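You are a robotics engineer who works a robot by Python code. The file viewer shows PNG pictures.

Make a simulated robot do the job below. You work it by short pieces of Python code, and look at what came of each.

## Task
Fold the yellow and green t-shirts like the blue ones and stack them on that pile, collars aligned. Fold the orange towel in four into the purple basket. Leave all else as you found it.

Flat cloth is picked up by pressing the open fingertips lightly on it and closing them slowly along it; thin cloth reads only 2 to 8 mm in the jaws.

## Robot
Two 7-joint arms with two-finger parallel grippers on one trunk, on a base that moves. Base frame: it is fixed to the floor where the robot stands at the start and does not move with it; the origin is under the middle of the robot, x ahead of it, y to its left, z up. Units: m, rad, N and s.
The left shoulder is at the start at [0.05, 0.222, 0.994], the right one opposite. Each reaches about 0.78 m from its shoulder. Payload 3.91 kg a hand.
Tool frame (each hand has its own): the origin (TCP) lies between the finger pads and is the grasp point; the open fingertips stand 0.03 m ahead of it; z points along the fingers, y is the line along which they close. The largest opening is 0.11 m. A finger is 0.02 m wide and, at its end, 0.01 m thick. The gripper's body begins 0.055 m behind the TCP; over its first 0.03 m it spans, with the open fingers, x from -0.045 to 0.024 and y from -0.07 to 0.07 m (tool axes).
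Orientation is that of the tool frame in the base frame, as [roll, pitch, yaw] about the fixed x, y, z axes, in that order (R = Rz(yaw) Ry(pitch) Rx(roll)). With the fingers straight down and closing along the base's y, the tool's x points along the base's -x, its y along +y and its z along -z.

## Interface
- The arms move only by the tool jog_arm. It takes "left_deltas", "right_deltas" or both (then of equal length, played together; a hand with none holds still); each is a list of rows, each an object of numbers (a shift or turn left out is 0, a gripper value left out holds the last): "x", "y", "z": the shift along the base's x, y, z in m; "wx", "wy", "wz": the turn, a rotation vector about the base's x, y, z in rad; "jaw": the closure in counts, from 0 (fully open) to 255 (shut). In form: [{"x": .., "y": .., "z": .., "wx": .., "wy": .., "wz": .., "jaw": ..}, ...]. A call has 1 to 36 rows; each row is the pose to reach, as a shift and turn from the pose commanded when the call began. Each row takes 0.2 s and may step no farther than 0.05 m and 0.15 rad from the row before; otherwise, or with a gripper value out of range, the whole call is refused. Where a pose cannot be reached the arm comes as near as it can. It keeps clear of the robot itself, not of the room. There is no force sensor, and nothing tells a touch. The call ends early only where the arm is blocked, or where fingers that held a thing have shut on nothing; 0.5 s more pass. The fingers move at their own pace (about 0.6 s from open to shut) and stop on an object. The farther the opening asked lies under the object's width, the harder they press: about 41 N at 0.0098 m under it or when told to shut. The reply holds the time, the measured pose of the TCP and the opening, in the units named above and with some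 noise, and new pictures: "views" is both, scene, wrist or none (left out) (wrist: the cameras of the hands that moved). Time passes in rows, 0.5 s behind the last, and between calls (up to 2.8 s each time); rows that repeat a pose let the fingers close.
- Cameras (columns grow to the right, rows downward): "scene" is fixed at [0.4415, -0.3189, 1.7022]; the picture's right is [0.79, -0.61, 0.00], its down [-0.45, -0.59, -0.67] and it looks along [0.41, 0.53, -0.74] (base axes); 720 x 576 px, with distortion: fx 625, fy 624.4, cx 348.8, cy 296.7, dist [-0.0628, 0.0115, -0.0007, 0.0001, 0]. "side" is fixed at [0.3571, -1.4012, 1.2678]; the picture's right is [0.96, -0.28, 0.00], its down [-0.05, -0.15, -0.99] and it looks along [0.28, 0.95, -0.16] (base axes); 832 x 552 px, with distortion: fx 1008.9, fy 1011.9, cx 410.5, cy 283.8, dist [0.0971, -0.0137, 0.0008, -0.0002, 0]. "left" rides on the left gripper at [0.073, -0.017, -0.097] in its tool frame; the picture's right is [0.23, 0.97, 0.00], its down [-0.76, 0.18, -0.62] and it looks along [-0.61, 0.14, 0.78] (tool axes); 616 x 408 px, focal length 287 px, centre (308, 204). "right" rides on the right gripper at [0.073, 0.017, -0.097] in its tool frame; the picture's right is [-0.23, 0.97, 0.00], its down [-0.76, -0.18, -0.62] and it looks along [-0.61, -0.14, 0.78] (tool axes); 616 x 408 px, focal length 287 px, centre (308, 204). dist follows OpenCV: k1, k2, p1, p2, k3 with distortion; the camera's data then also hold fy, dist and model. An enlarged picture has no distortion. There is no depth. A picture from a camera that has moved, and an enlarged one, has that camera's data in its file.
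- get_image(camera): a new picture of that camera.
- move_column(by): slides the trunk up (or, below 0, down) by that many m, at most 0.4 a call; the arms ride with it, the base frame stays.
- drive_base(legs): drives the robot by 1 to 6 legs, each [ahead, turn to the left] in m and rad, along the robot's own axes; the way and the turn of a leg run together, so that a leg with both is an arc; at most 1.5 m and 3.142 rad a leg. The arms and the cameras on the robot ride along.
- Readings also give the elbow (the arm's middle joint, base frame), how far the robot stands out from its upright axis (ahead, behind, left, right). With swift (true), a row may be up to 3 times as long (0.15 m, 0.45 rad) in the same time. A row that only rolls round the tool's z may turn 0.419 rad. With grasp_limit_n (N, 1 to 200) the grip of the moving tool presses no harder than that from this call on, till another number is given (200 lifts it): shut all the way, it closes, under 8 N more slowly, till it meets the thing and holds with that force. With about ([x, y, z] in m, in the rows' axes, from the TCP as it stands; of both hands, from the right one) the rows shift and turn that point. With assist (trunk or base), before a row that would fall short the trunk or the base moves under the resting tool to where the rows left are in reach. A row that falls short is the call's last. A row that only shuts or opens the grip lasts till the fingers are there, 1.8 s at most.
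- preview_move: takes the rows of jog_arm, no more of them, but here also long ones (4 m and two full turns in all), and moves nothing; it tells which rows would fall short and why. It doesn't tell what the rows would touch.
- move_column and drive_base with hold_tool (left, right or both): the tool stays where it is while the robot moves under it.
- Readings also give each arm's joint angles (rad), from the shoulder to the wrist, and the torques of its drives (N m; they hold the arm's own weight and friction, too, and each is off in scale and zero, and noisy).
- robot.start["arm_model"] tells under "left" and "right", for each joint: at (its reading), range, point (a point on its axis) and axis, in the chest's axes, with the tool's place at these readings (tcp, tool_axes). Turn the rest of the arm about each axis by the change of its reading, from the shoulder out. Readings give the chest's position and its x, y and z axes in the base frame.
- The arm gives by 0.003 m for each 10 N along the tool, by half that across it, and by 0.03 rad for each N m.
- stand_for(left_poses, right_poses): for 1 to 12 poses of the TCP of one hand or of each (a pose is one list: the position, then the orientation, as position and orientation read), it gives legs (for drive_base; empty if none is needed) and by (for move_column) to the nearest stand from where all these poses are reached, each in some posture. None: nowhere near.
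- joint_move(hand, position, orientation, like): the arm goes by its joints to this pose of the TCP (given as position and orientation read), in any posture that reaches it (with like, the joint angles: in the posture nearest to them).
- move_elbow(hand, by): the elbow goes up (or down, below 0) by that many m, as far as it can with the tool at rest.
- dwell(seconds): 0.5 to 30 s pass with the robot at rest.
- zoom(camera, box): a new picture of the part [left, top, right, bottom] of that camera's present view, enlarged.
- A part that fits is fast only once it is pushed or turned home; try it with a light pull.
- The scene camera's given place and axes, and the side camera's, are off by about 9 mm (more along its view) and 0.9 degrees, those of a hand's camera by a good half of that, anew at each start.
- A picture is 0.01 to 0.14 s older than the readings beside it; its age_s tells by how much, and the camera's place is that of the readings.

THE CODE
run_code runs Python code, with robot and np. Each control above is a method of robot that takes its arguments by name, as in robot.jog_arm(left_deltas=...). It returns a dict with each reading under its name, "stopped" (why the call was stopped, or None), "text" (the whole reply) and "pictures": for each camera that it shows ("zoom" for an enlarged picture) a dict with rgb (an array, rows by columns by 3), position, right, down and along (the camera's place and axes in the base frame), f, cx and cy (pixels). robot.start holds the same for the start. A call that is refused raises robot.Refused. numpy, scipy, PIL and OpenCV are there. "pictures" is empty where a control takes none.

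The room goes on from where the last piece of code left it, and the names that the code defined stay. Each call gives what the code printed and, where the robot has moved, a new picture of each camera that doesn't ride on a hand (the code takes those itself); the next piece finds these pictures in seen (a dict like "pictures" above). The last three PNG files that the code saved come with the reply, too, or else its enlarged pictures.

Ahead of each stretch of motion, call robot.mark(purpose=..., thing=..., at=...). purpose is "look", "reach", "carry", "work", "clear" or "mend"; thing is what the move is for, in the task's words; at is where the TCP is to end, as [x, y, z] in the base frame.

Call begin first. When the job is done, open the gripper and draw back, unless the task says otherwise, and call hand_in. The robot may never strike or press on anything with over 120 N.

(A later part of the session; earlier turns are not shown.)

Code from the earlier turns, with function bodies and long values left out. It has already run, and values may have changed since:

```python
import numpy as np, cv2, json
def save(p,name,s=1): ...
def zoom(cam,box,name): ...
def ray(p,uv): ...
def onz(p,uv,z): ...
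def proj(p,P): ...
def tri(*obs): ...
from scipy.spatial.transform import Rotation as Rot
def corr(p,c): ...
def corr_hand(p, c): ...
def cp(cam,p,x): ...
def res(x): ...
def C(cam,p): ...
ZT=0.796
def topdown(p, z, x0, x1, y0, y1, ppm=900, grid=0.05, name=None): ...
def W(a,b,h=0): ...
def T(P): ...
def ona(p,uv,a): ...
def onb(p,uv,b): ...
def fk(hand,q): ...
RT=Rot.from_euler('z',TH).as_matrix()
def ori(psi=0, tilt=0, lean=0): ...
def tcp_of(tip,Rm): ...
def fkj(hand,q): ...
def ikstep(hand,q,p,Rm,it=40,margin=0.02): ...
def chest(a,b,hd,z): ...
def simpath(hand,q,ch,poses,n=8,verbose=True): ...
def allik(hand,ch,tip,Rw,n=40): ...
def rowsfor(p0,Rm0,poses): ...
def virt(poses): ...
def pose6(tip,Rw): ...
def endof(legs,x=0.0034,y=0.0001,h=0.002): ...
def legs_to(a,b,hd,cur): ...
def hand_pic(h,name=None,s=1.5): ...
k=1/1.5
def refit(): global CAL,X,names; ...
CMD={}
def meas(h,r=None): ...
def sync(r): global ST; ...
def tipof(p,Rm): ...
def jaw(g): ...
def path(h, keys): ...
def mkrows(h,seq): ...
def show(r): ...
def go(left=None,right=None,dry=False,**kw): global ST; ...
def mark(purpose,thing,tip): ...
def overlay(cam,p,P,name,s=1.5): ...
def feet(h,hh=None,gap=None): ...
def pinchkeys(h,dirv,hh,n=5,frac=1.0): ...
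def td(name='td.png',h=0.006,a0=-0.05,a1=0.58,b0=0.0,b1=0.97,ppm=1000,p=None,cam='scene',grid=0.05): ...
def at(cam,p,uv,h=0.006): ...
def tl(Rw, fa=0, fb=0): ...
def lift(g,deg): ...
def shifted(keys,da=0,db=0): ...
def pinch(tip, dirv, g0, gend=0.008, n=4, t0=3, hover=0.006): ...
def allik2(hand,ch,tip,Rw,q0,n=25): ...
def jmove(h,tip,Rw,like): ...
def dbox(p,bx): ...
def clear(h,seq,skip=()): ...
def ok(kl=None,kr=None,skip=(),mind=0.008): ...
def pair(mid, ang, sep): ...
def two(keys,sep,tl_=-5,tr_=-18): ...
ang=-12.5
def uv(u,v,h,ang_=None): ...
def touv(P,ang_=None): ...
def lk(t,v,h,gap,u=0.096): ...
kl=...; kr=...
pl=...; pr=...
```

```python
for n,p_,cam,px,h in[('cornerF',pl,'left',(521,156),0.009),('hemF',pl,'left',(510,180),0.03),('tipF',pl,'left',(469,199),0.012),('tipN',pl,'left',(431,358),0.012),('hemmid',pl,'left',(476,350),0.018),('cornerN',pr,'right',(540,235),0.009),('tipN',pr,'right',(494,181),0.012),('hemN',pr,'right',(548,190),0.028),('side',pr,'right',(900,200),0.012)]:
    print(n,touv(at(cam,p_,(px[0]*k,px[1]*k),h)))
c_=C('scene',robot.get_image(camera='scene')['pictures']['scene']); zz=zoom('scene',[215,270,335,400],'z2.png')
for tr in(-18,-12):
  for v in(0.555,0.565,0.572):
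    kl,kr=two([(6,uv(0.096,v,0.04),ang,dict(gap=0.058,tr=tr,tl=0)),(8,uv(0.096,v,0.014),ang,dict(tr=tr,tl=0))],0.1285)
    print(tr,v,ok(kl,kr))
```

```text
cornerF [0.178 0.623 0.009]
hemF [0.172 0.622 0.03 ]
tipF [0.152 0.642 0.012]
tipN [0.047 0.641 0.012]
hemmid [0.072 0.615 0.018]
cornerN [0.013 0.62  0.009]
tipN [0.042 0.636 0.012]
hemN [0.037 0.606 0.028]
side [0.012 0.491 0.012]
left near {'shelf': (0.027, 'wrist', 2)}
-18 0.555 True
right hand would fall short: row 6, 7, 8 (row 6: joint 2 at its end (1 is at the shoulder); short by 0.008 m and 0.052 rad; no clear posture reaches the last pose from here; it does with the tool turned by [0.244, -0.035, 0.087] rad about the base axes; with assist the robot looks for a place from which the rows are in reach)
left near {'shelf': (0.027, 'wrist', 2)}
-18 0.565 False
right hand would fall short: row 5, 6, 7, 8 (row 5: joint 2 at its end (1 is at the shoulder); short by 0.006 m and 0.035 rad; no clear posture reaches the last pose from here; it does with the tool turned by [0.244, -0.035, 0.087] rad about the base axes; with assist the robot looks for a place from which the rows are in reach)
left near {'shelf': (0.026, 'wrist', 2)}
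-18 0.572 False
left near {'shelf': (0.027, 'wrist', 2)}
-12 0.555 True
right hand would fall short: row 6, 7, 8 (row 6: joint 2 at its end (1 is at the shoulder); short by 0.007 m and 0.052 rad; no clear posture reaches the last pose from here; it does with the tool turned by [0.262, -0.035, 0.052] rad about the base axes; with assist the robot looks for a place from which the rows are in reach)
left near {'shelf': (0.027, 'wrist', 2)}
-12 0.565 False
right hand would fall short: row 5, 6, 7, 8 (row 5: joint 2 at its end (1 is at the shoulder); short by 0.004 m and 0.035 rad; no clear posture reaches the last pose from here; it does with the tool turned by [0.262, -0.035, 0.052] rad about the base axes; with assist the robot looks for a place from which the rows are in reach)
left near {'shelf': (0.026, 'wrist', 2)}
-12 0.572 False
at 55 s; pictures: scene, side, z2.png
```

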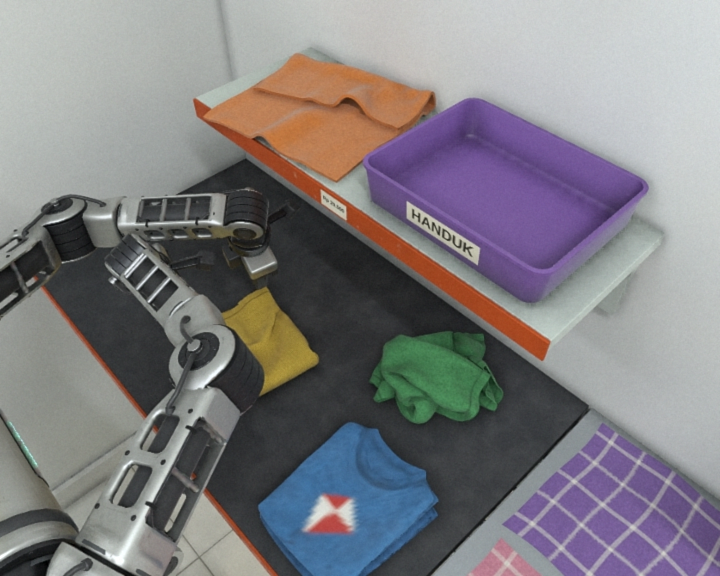

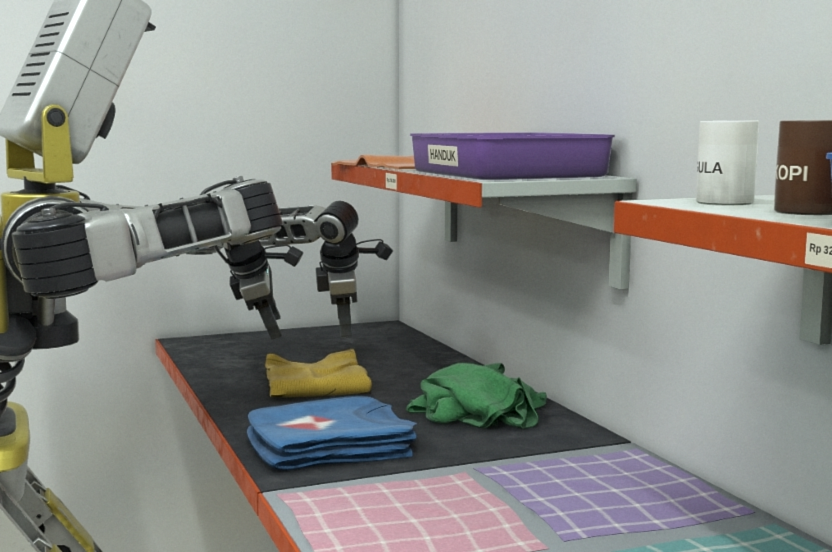

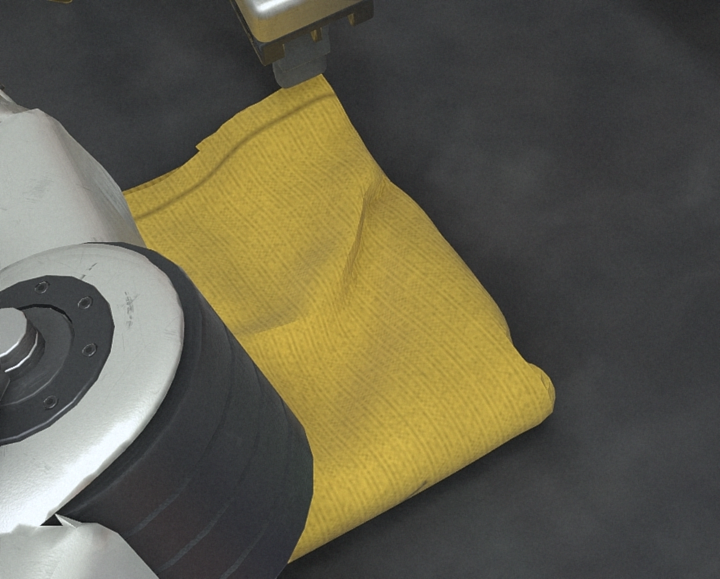

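```python
mark('reach','yellow t-shirt',uv(0.16,0.576,0.014))
r=robot.drive_base(legs=[[0.0,0.105]],hold_tool='both'); sync(r); show(r)
kl,kr=two([(4,uv(0.096,0.576,0.055),ang,dict(gap=0.056,tr=-16,tl=-2))],0.1285)
if ok(kl,kr):
    r=go(kl,kr)
    pl=hand_pic('left'); pr=hand_pic('right')
    overlay('left',pl,feet('left',0.018),'l.png'); overlay('right',pr,feet('right',0.018),'r.png')
```

```text
t 57.2 stopped None
left tip [0.2923 0.5713 0.0819] cmd [0.2923 0.5713 0.0819] gap 0.05 elb [0.03 0.68 0.26] q [ 1.44  0.32 -1.39  1.19  1.04 -1.76 -2.68] tq [10.15, -0.2, 7.18, 0.88, -0.32, -0.01, 0.07]
right tip [0.1675 0.5982 0.0841] cmd [0.1675 0.5982 0.0841] gap 0.05 elb [0.07 0.26 0.34] q [ 1.74 -0.25 -1.82  1.29 -1.78  1.1   2.03] tq [13.25, 2.1, 5.15, -0.08, -0.29, -0.13, 0.25]
chest [-0.269  0.349  0.298]
left near {'shelf': (0.026, 'wrist', 2)}
t 59.7 stopped None
left tip [0.2799 0.5274 0.0554] cmd [0.2811 0.5277 0.055 ] gap 0.0561 elb [0.03 0.69 0.26] q [ 1.41  0.34 -1.35  1.12  1.35 -1.62 -2.72] tq [9.87, -0.07, 7.3, 0.99, -0.03, 0.06, 0.07]
right tip [0.1555 0.5556 0.0574] cmd [0.1557 0.5555 0.057 ] gap 0.0561 elb [0.06 0.29 0.33] q [ 1.7  -0.37 -1.86  1.07 -1.58  1.39  1.78] tq [12.8, 2.49, 4.28, -0.17, -0.15, -0.02, 0.2]
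chest [-0.269  0.349  0.298]
at 60 s; pictures: scene, side, l.png, r.png
```

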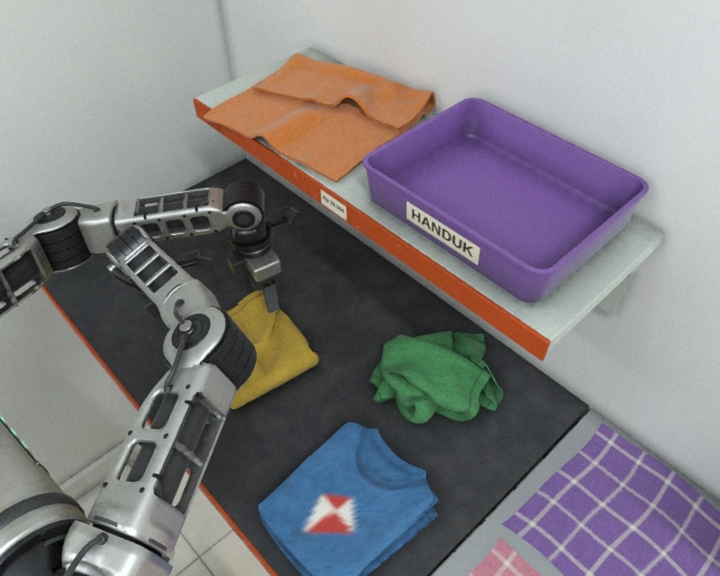

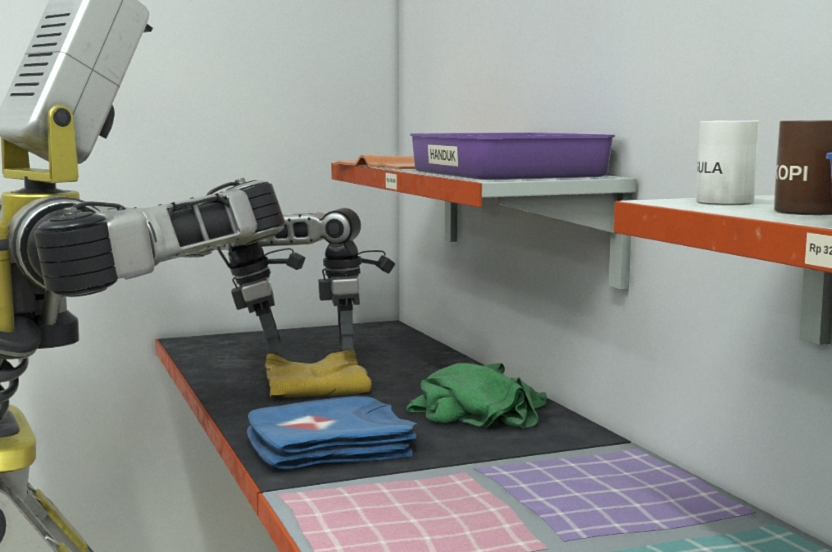

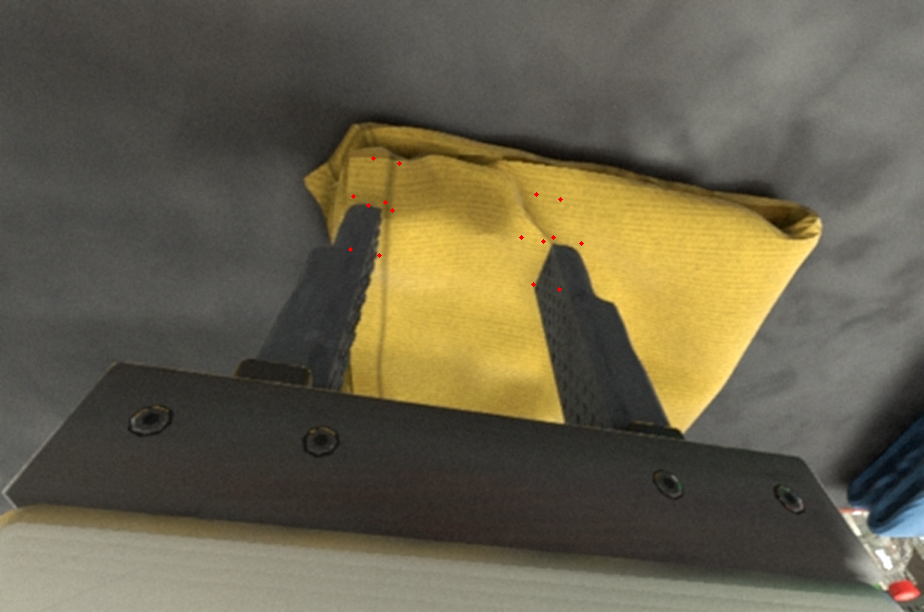

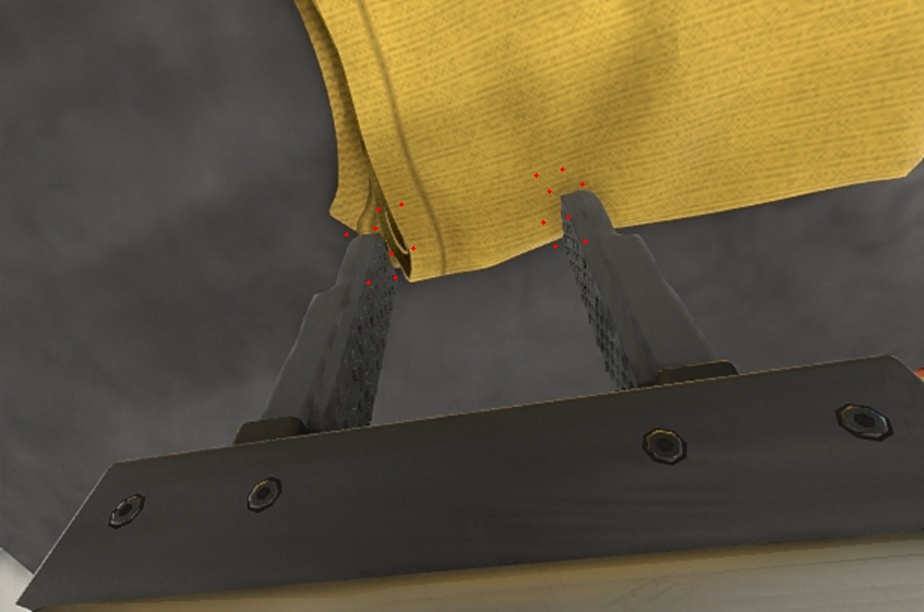

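```python
kl=[(2,uv(0.156,0.573,0.03)),(4,uv(0.156,0.573,0.0135))]; kr=[(2,uv(0.034,0.569,0.036)),(4,uv(0.034,0.571,0.016))]
if ok(kl,kr):
    r=go(kl,kr)
    zoom('side',[240,300,420,420],'z.png'); pl=hand_pic('left','l.png'); pr=hand_pic('right','r.png');
```

```text
t 60.9 stopped None
left tip [0.2753 0.5253 0.0147] cmd [0.2763 0.5257 0.0135] gap 0.0561 elb [0.03 0.69 0.24] q [ 1.34  0.34 -1.37  1.12  1.31 -1.55 -2.71] tq [8.84, -0.93, 5.98, 0.87, 0.0, 0.08, 0.02]
right tip [0.1564 0.5498 0.0172] cmd [0.1568 0.5501 0.016 ] gap 0.0561 elb [0.06 0.29 0.31] q [ 1.63 -0.37 -1.92  1.07 -1.62  1.33  1.8 ] tq [12.28, 0.87, 3.83, 0.33, -0.07, -0.13, 0.29]
chest [-0.27   0.349  0.298]
at 61 s; pictures: scene, side, z.png, l.png, r.png
```

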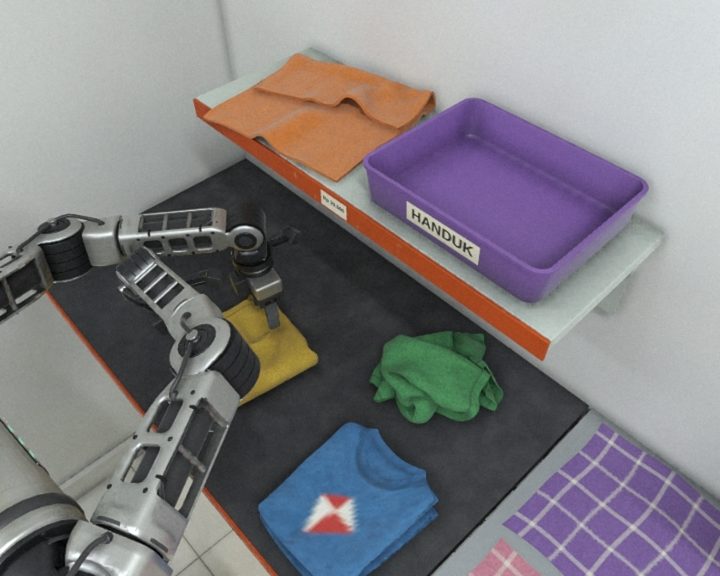

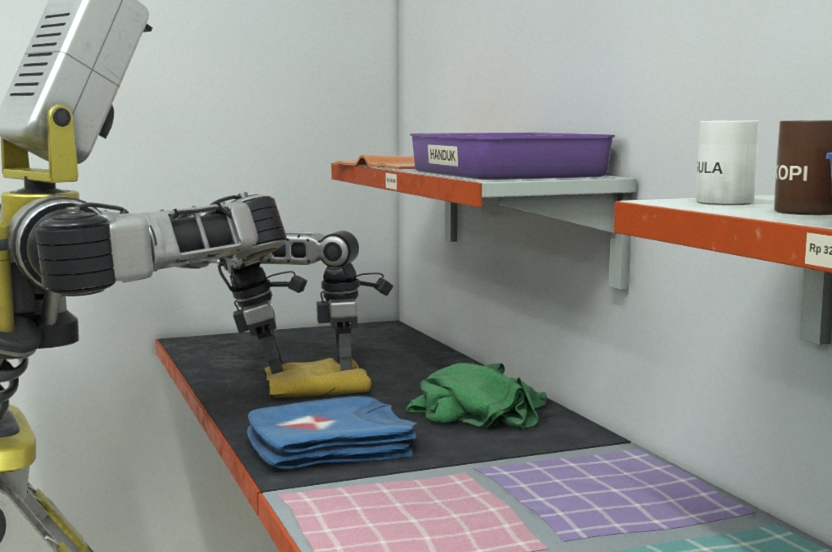

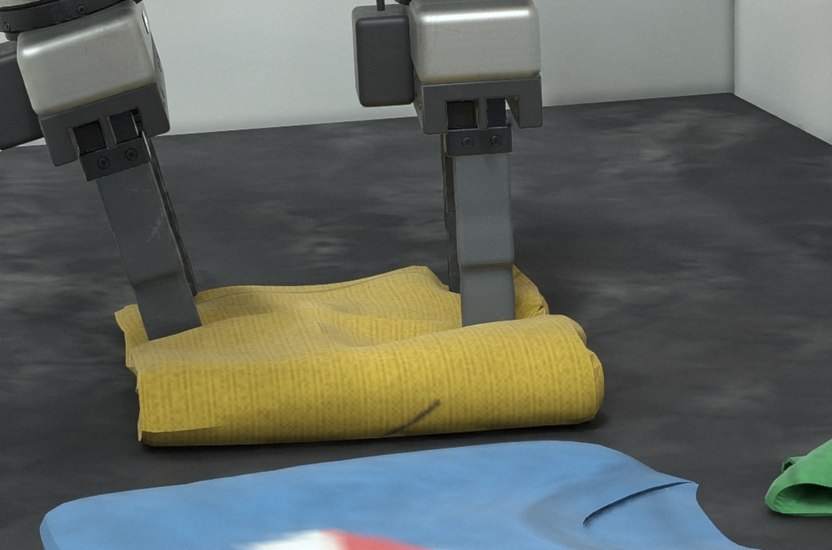

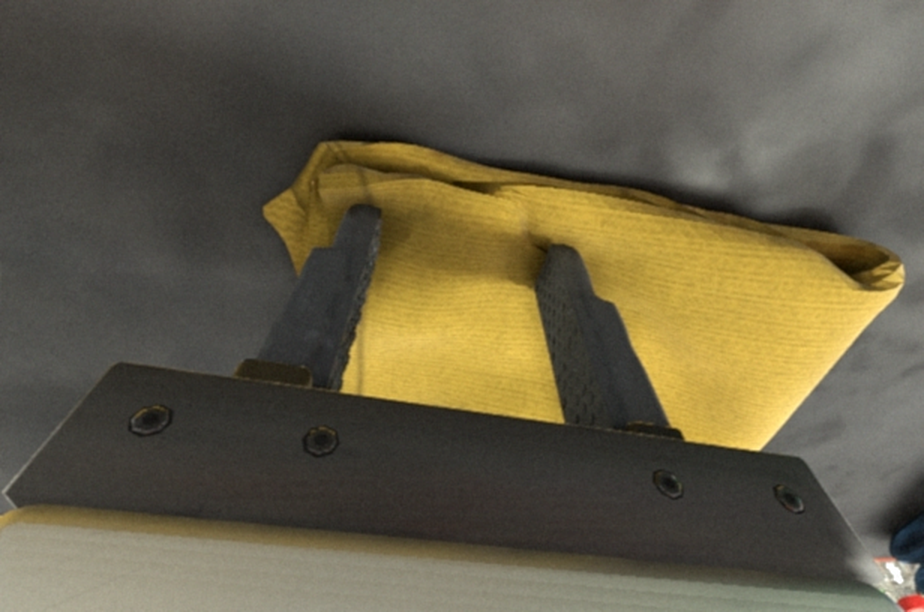

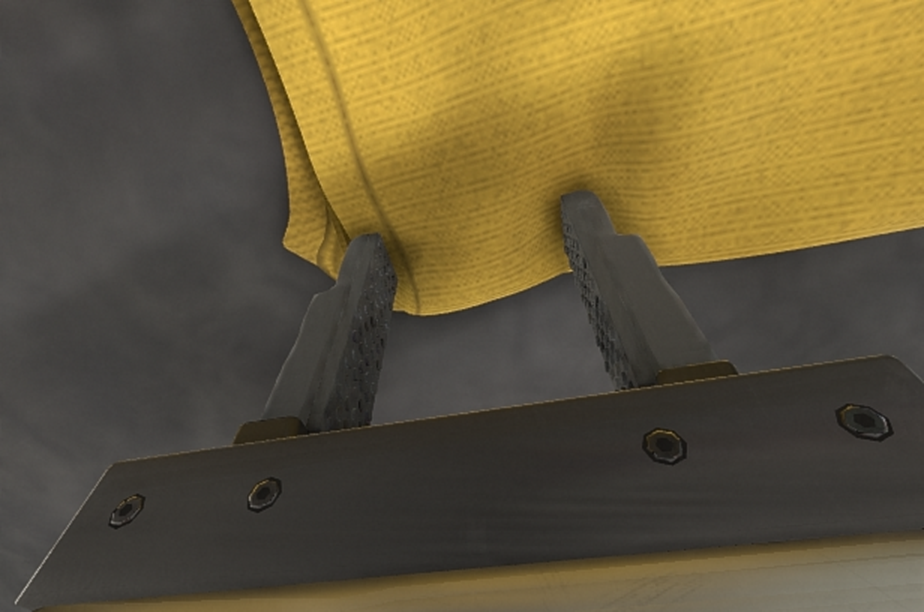

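```python
mark('carry','yellow t-shirt',(0.19,0.21,0.07))
vv=np.array(uv(0,-1,0)[:2])
kl=pinch(uv(0.156,0.573,0.012),vv,0.056,gend=0.016,n=5,t0=2,hover=0.0007); kr=pinch(uv(0.034,0.571,0.0145),vv,0.056,gend=0.016,n=5,t0=2,hover=0.0007)
kl=[(t-1,)+tuple(x) for t,*x in kl[1:]]; kr=[(t-1,)+tuple(x) for t,*x in kr[1:]]
n0=kl[-1][0]
kl+=[(n0+3,uv(0.150,0.545,0.06))]; kr+=[(n0+3,uv(0.028,0.543,0.0625))]
if ok(kl,kr):
    r=go(kl,kr)
    zoom('side',[240,280,420,400],'z.png'); pl=hand_pic('left','l.png'); pr=hand_pic('right','r.png');
```

```text
left near {'shelf': (0.034, 'wrist', 11)}
t 64.3 stopped None
left tip [0.2638 0.4997 0.0601] cmd [0.2644 0.4996 0.06  ] gap 0.0071 elb [0.03 0.68 0.25] q [ 1.4   0.32 -1.33  1.2   1.34 -1.65 -2.62] tq [9.87, -0.65, 7.34, 0.79, -0.03, 0.12, 0.03]
right tip [0.144  0.5245 0.0625] cmd [0.1449 0.5241 0.0625] gap 0.0078 elb [0.07 0.26 0.34] q [ 1.75 -0.26 -1.85  1.28 -1.58  1.39  1.87] tq [13.08, 2.0, 4.97, -0.06, -0.17, 0.07, 0.25]
chest [-0.269  0.349  0.298]
at 66 s; pictures: scene, side, z.png, l.png, r.png
```

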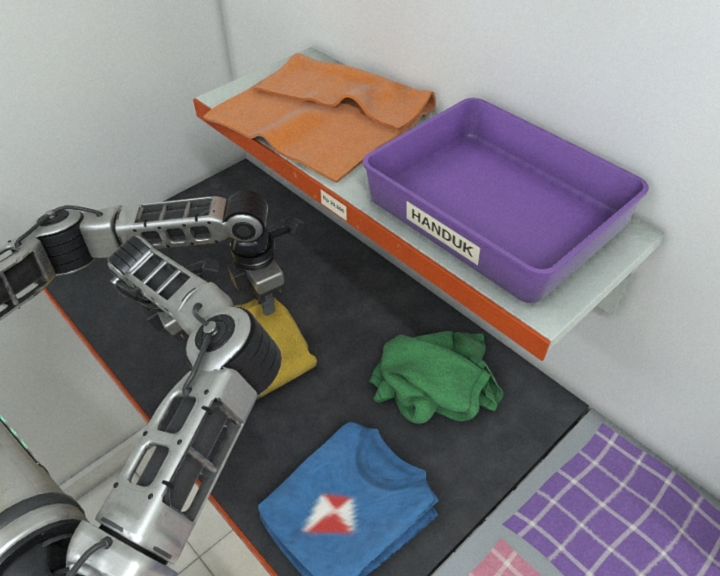

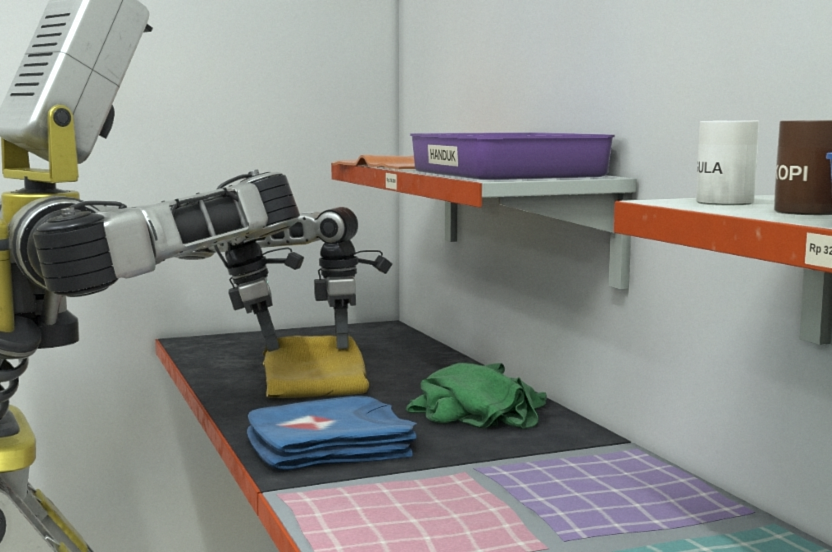

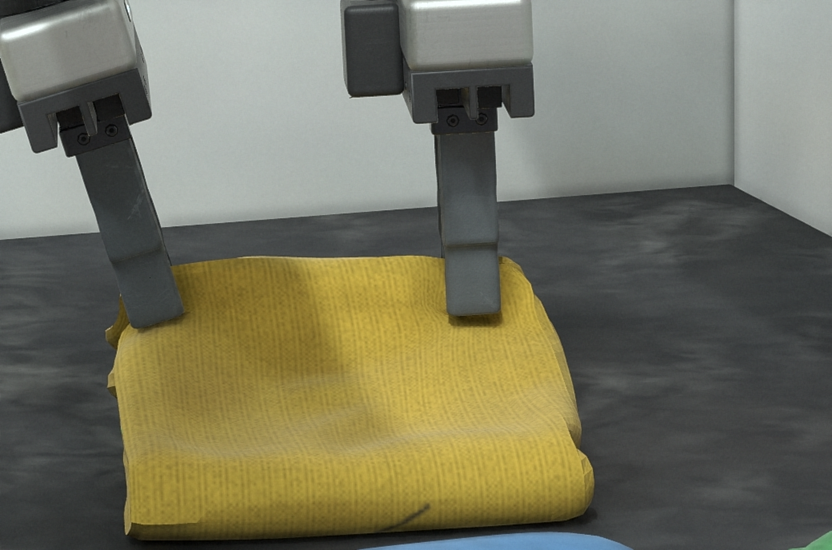

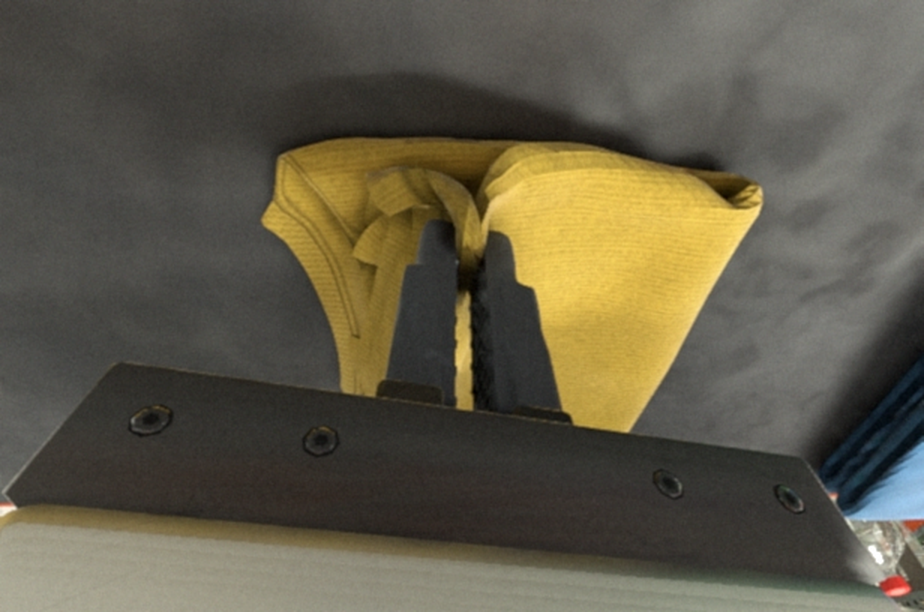

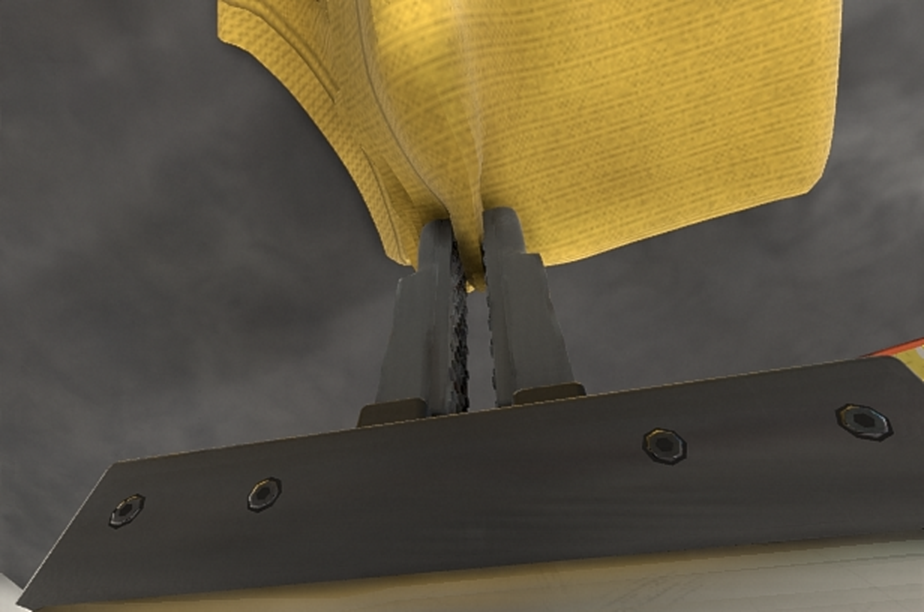

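```python
print('far tip',touv(T(tri((C('left',pl),(262*k,220*k)),(C('right',pr),(219*k,36*k)))[0])),tri((C('left',pl),(262*k,220*k)),(C('right',pr),(219*k,36*k)))[1])
for h_ in(0.01,0.03,0.05): print(h_,touv(at('left',pl,(280*k,153*k),h_)),touv(at('right',pr,(390*k,258*k),h_)))
zoom('left',[140,60,420,290],'zl.png'); zoom('right',[200,80,420,230],'zr.png'); zoom('scene',[215,270,335,400],'z2.png');
```

```text
far tip [0.114 0.631 0.006] [0.0013, 0.0013]
0.01 [0.149 0.622 0.01 ] [0.012 0.587 0.01 ]
0.03 [0.156 0.615 0.03 ] [0.017 0.58  0.03 ]
0.05 [0.164 0.609 0.05 ] [0.022 0.574 0.05 ]
at 70 s; pictures: zl.png, zr.png, z2.png
```

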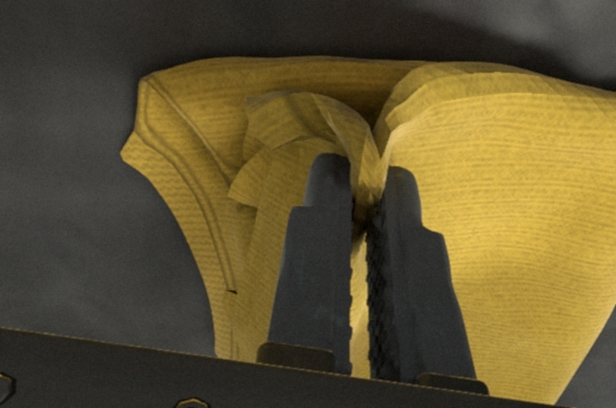

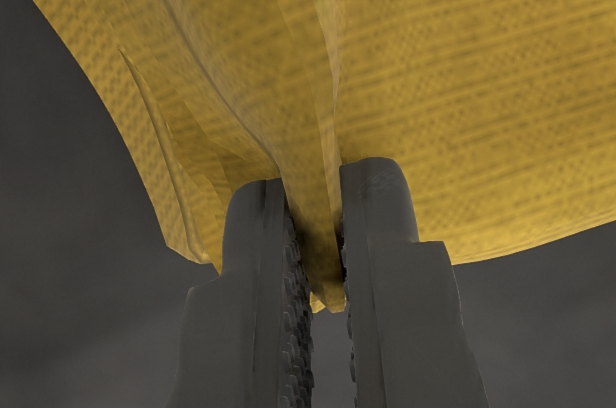

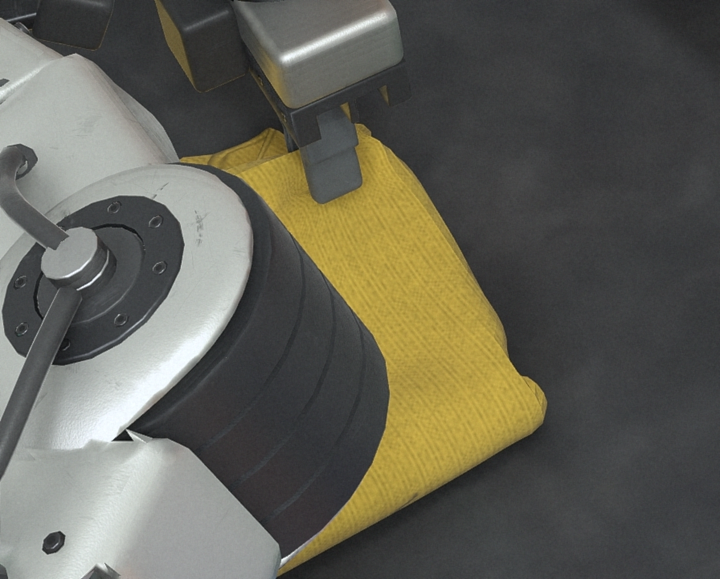

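```python
zz=zoom('side',[245,325,305,400],'z.png')
o_,d_=ray(C('right',pr),(390*k,258*k))
Ps=[o_+d_*((ZT+h_-o_[2])/d_[2]) for h_ in(0.006,0.02,0.03,0.04,0.05)]
print(proj(C('side',zz),Ps).round(0))
print(proj(C('left',pl),Ps).round(0)*1.5)
overlay('side',zz,Ps,'z.png',1)
```

```text
[[341. 355.]
 [355. 304.]
 [364. 268.]
 [374. 231.]
 [384. 194.]]
[[346.5 385.5]
 [348.  399. ]
 [351.  411. ]
 [352.5 423. ]
 [355.5 436.5]]
at 70 s; pictures: z.png
```

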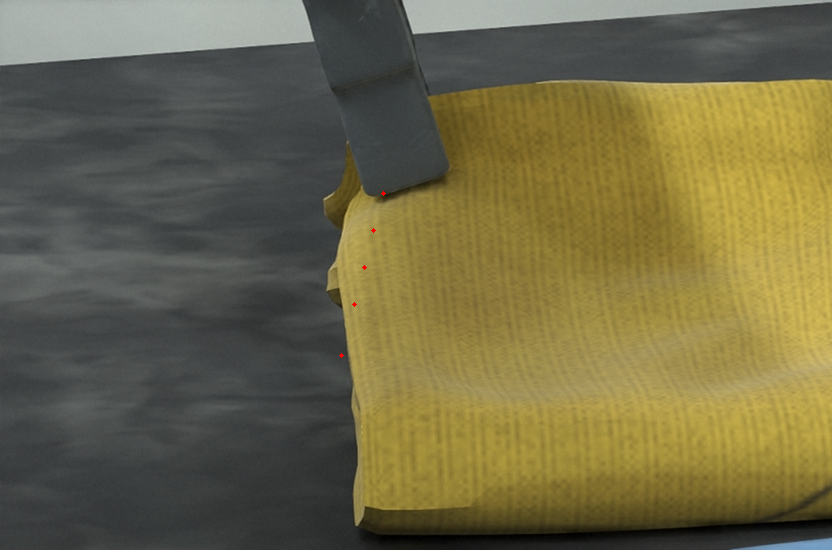

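```python
mark('mend','yellow t-shirt',uv(0.15,0.578,0.014))
kl=[(3,uv(0.156,0.551,0.022),None,0.0),(4,uv(0.156,0.557,0.024),None,0.025),(6,uv(0.15,0.578,0.034),ori(-180+ang+10,-2),0.064)]
kr=[(3,uv(0.034,0.551,0.020))]
if ok(kl,kr):
    r=go(kl,kr)
    zoom('side',[240,300,420,420],'z.png'); pl=hand_pic('left'); pr=hand_pic('right','r.png'); overlay('left',pl,feet('left',0.012),'l.png')
```

```text
t 72.0 stopped None
left tip [0.2706 0.5317 0.0344] cmd [0.2715 0.5318 0.034 ] gap 0.0643 elb [0.02 0.7  0.24] q [ 1.37  0.37 -1.36  1.17  1.33 -1.59 -2.52] tq [9.63, -0.08, 7.25, 1.03, -0.11, 0.05, 0.04]
right tip [0.1515 0.5306 0.0204] cmd [0.1525 0.5306 0.02  ] gap 0.0078 elb [0.07 0.27 0.31] q [ 1.66 -0.3  -1.91  1.2  -1.63  1.33  1.85] tq [12.18, 1.88, 4.06, 0.04, -0.12, -0.08, 0.23]
chest [-0.269  0.349  0.297]
at 72 s; pictures: scene, side, z.png, r.png, l.png
```

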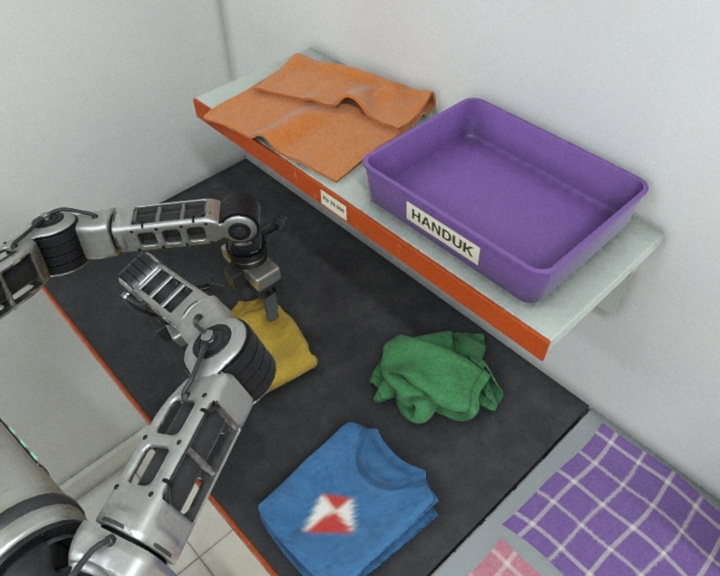

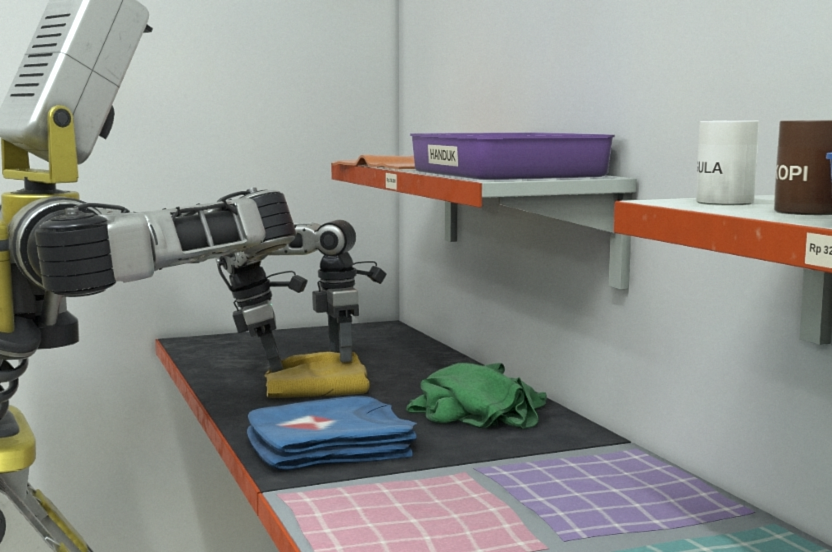

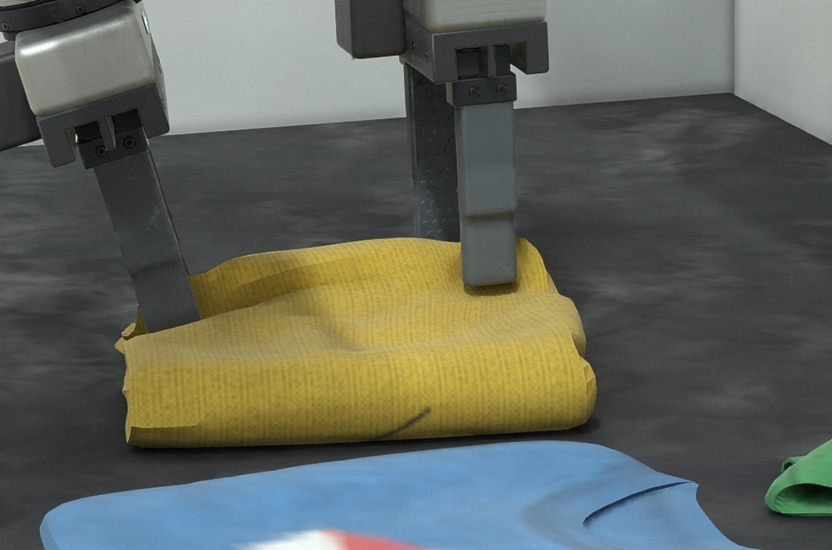

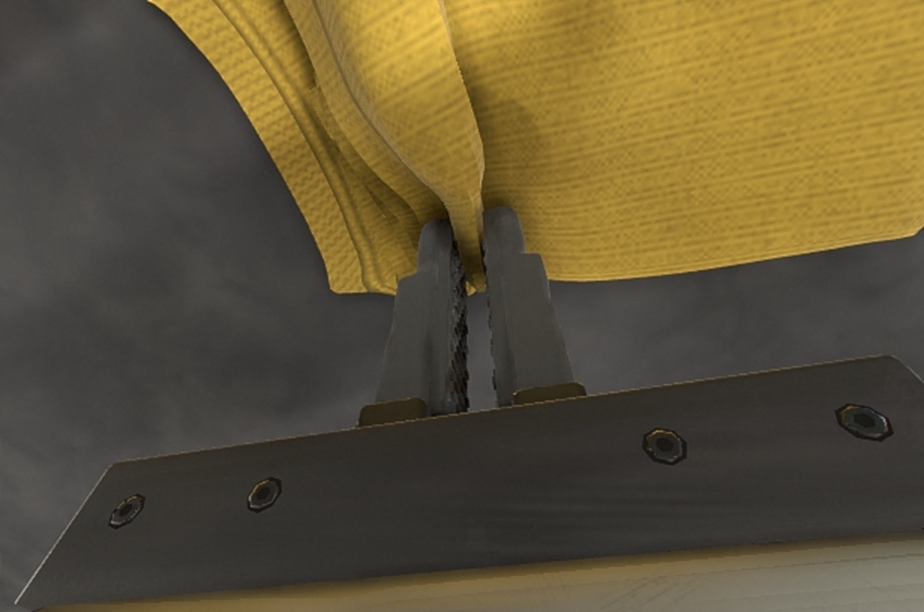

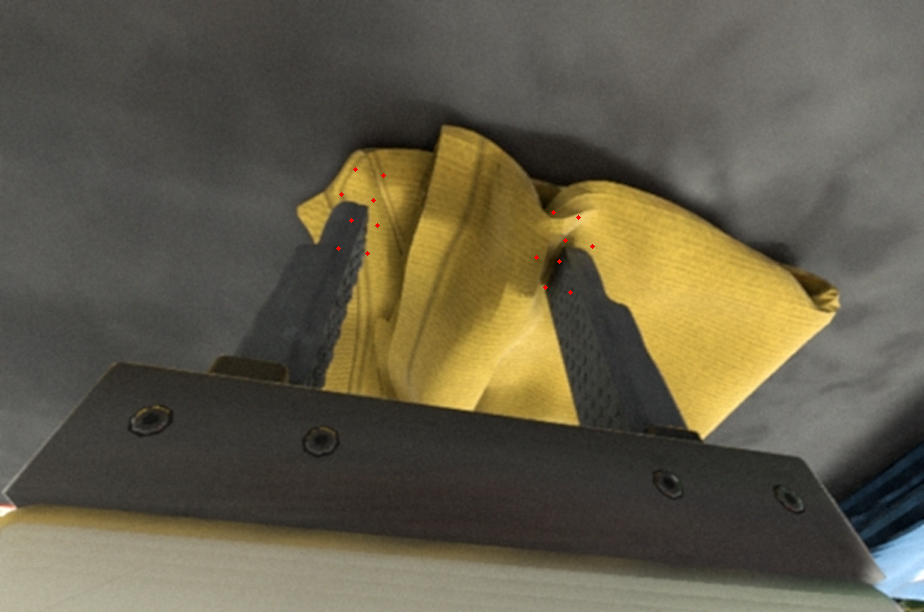

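```python
def leanR(psi_,tilt,lean):
    u_=RT@np.array([np.cos(np.radians(psi_+180)),np.sin(np.radians(psi_+180)),0])
    return Rot.from_rotvec(np.radians(lean)*u_).as_matrix()@ori(psi_,tilt)
ps=-180+ang+10
d=np.array(uv(np.sin(np.radians(10)),-np.cos(np.radians(10)),0))
c0=np.array(uv(0.149,0.574,0.0095)); g0=0.066
kl=[(2,c0+[0,0,0.007],leanR(ps,-2,-5),g0),(3,c0,None,g0),(4,c0+d*0.003,None,g0)]
n=6
for i in range(1,n+1):
    g=g0+(0.016-g0)*i/n
    kl.append((4+i,c0+d*(g0-0.016)/2*min(1,(i+0.7)/n),leanR(ps,-2,-5-4*i/n),g if i<n else 0.0))
kl.append((11,None,None,0.0))
if ok(kl):
    r=go(kl)
    zoom('side',[240,300,420,420],'z.png'); pl=hand_pic('left','l.png'); pr=hand_pic('right','r.png')
```

```text
t 74.7 stopped None
left tip [0.2683 0.5035 0.013 ] cmd [0.2686 0.5032 0.0095] gap 0.0088 elb [0.02 0.7  0.22] q [ 1.29  0.38 -1.3   1.17  1.38 -1.49 -2.54] tq [7.89, -0.67, 5.61, 1.28, 0.05, 0.28, 0.0]
right tip [0.1513 0.5306 0.0205] cmd [0.1525 0.5306 0.02  ] gap 0.0082 elb [0.07 0.27 0.31] q [ 1.66 -0.3  -1.91  1.2  -1.63  1.33  1.85] tq [11.61, 1.09, 4.15, 0.58, -0.01, -0.01, 0.24]
chest [-0.27   0.349  0.297]
at 76 s; pictures: scene, side, z.png, l.png, r.png
```

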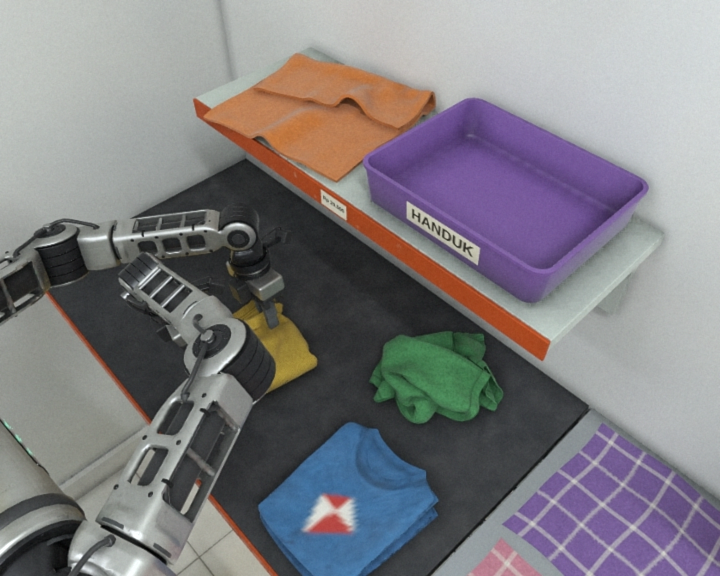

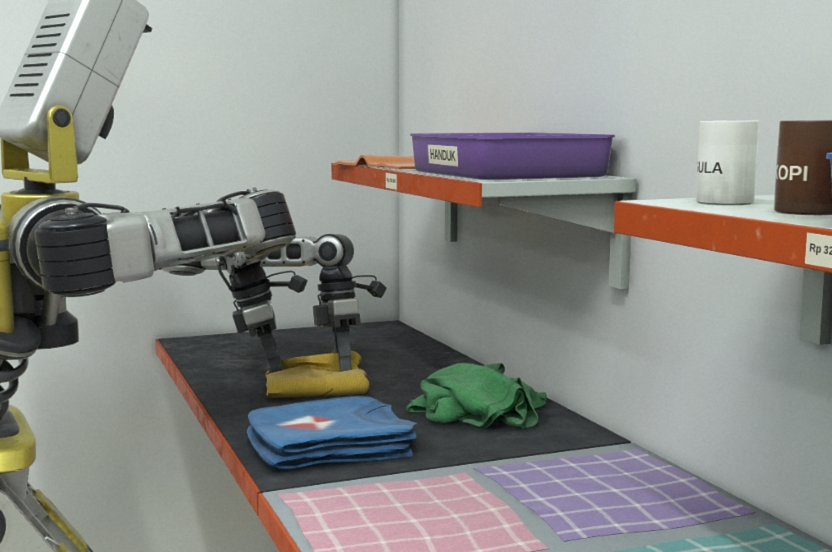

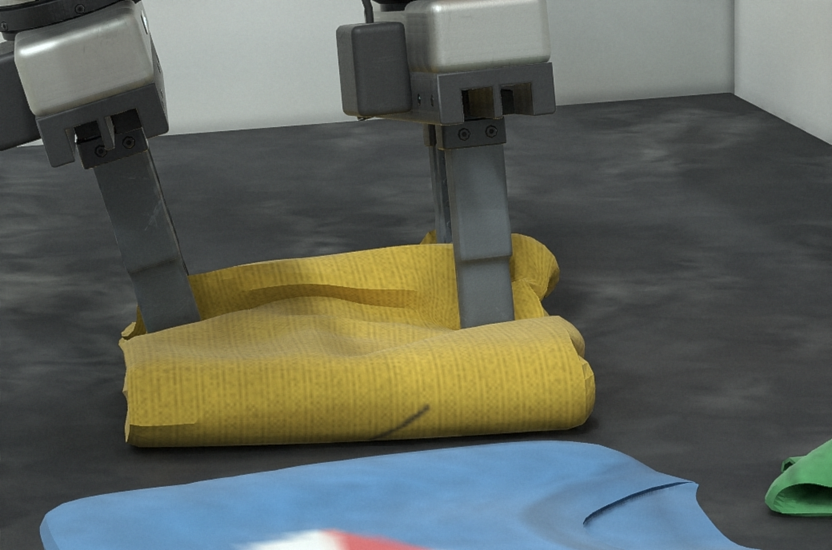

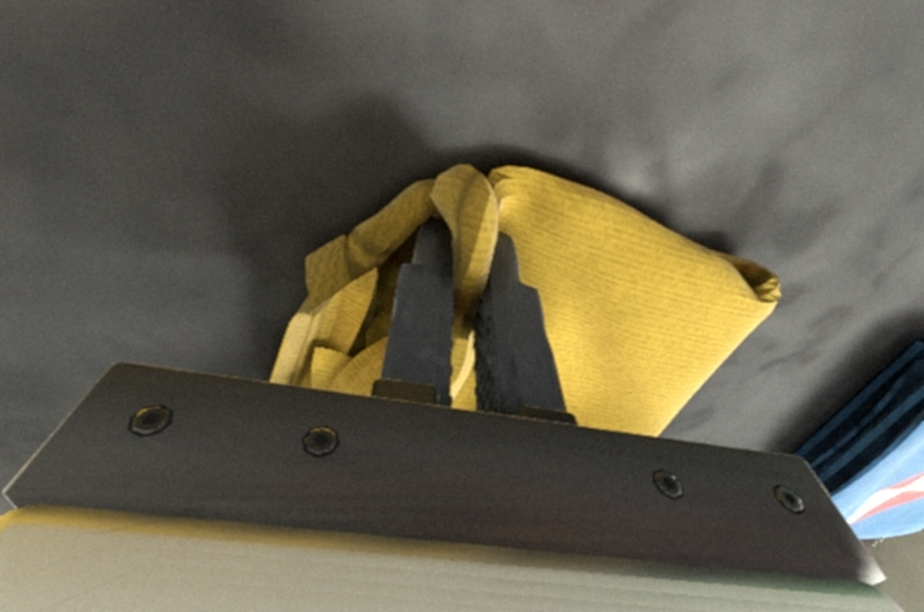

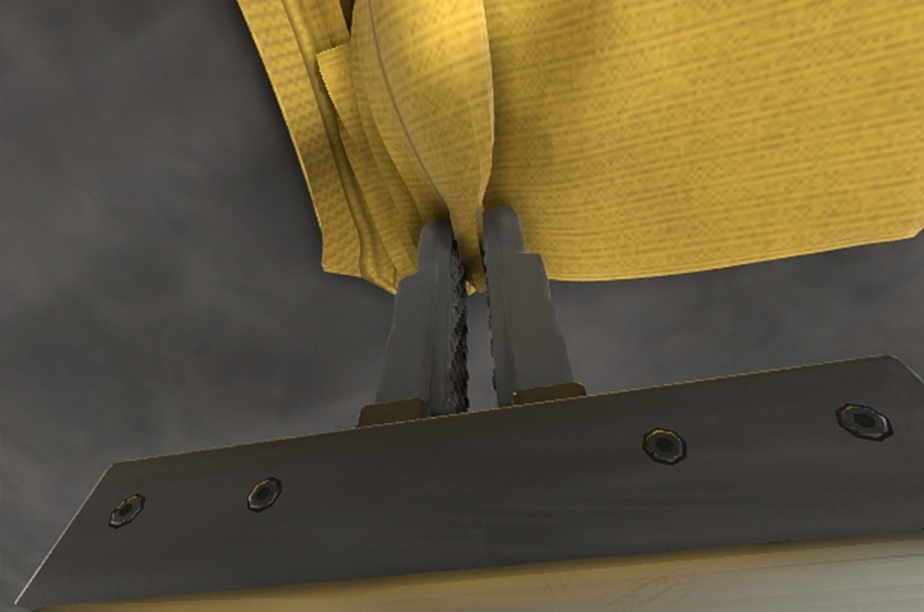

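```python
mark('carry','yellow t-shirt',(0.19,0.21,0.07))
kl=[(4,uv(0.148,0.535,0.075),ori(-180+ang+5,-3))]; kr=[(4,uv(0.028,0.535,0.078))]
if ok(kl,kr):
    r=go(kl,kr)
    zoom('side',[240,280,420,400],'z.png'); pl=hand_pic('left','l.png'); pr=hand_pic('right','r.png')
```

```text
left near {'shelf': (0.028, 'wrist', 4)}
t 78.0 stopped None
left tip [0.2589 0.4902 0.0755] cmd [0.2603 0.4903 0.075 ] gap 0.0085 elb [0.03 0.68 0.26] q [ 1.42  0.32 -1.32  1.25  1.34 -1.67 -2.49] tq [9.79, -1.01, 7.76, 0.55, -0.01, 0.13, -0.03]
right tip [0.1421 0.5165 0.0775] cmd [0.1431 0.5163 0.078 ] gap 0.0078 elb [0.07 0.25 0.35] q [ 1.78 -0.22 -1.82  1.34 -1.57  1.41  1.88] tq [12.86, 2.66, 5.05, -0.38, -0.04, 0.06, 0.17]
chest [-0.269  0.349  0.297]
at 79 s; pictures: scene, side, z.png, l.png, r.png
```

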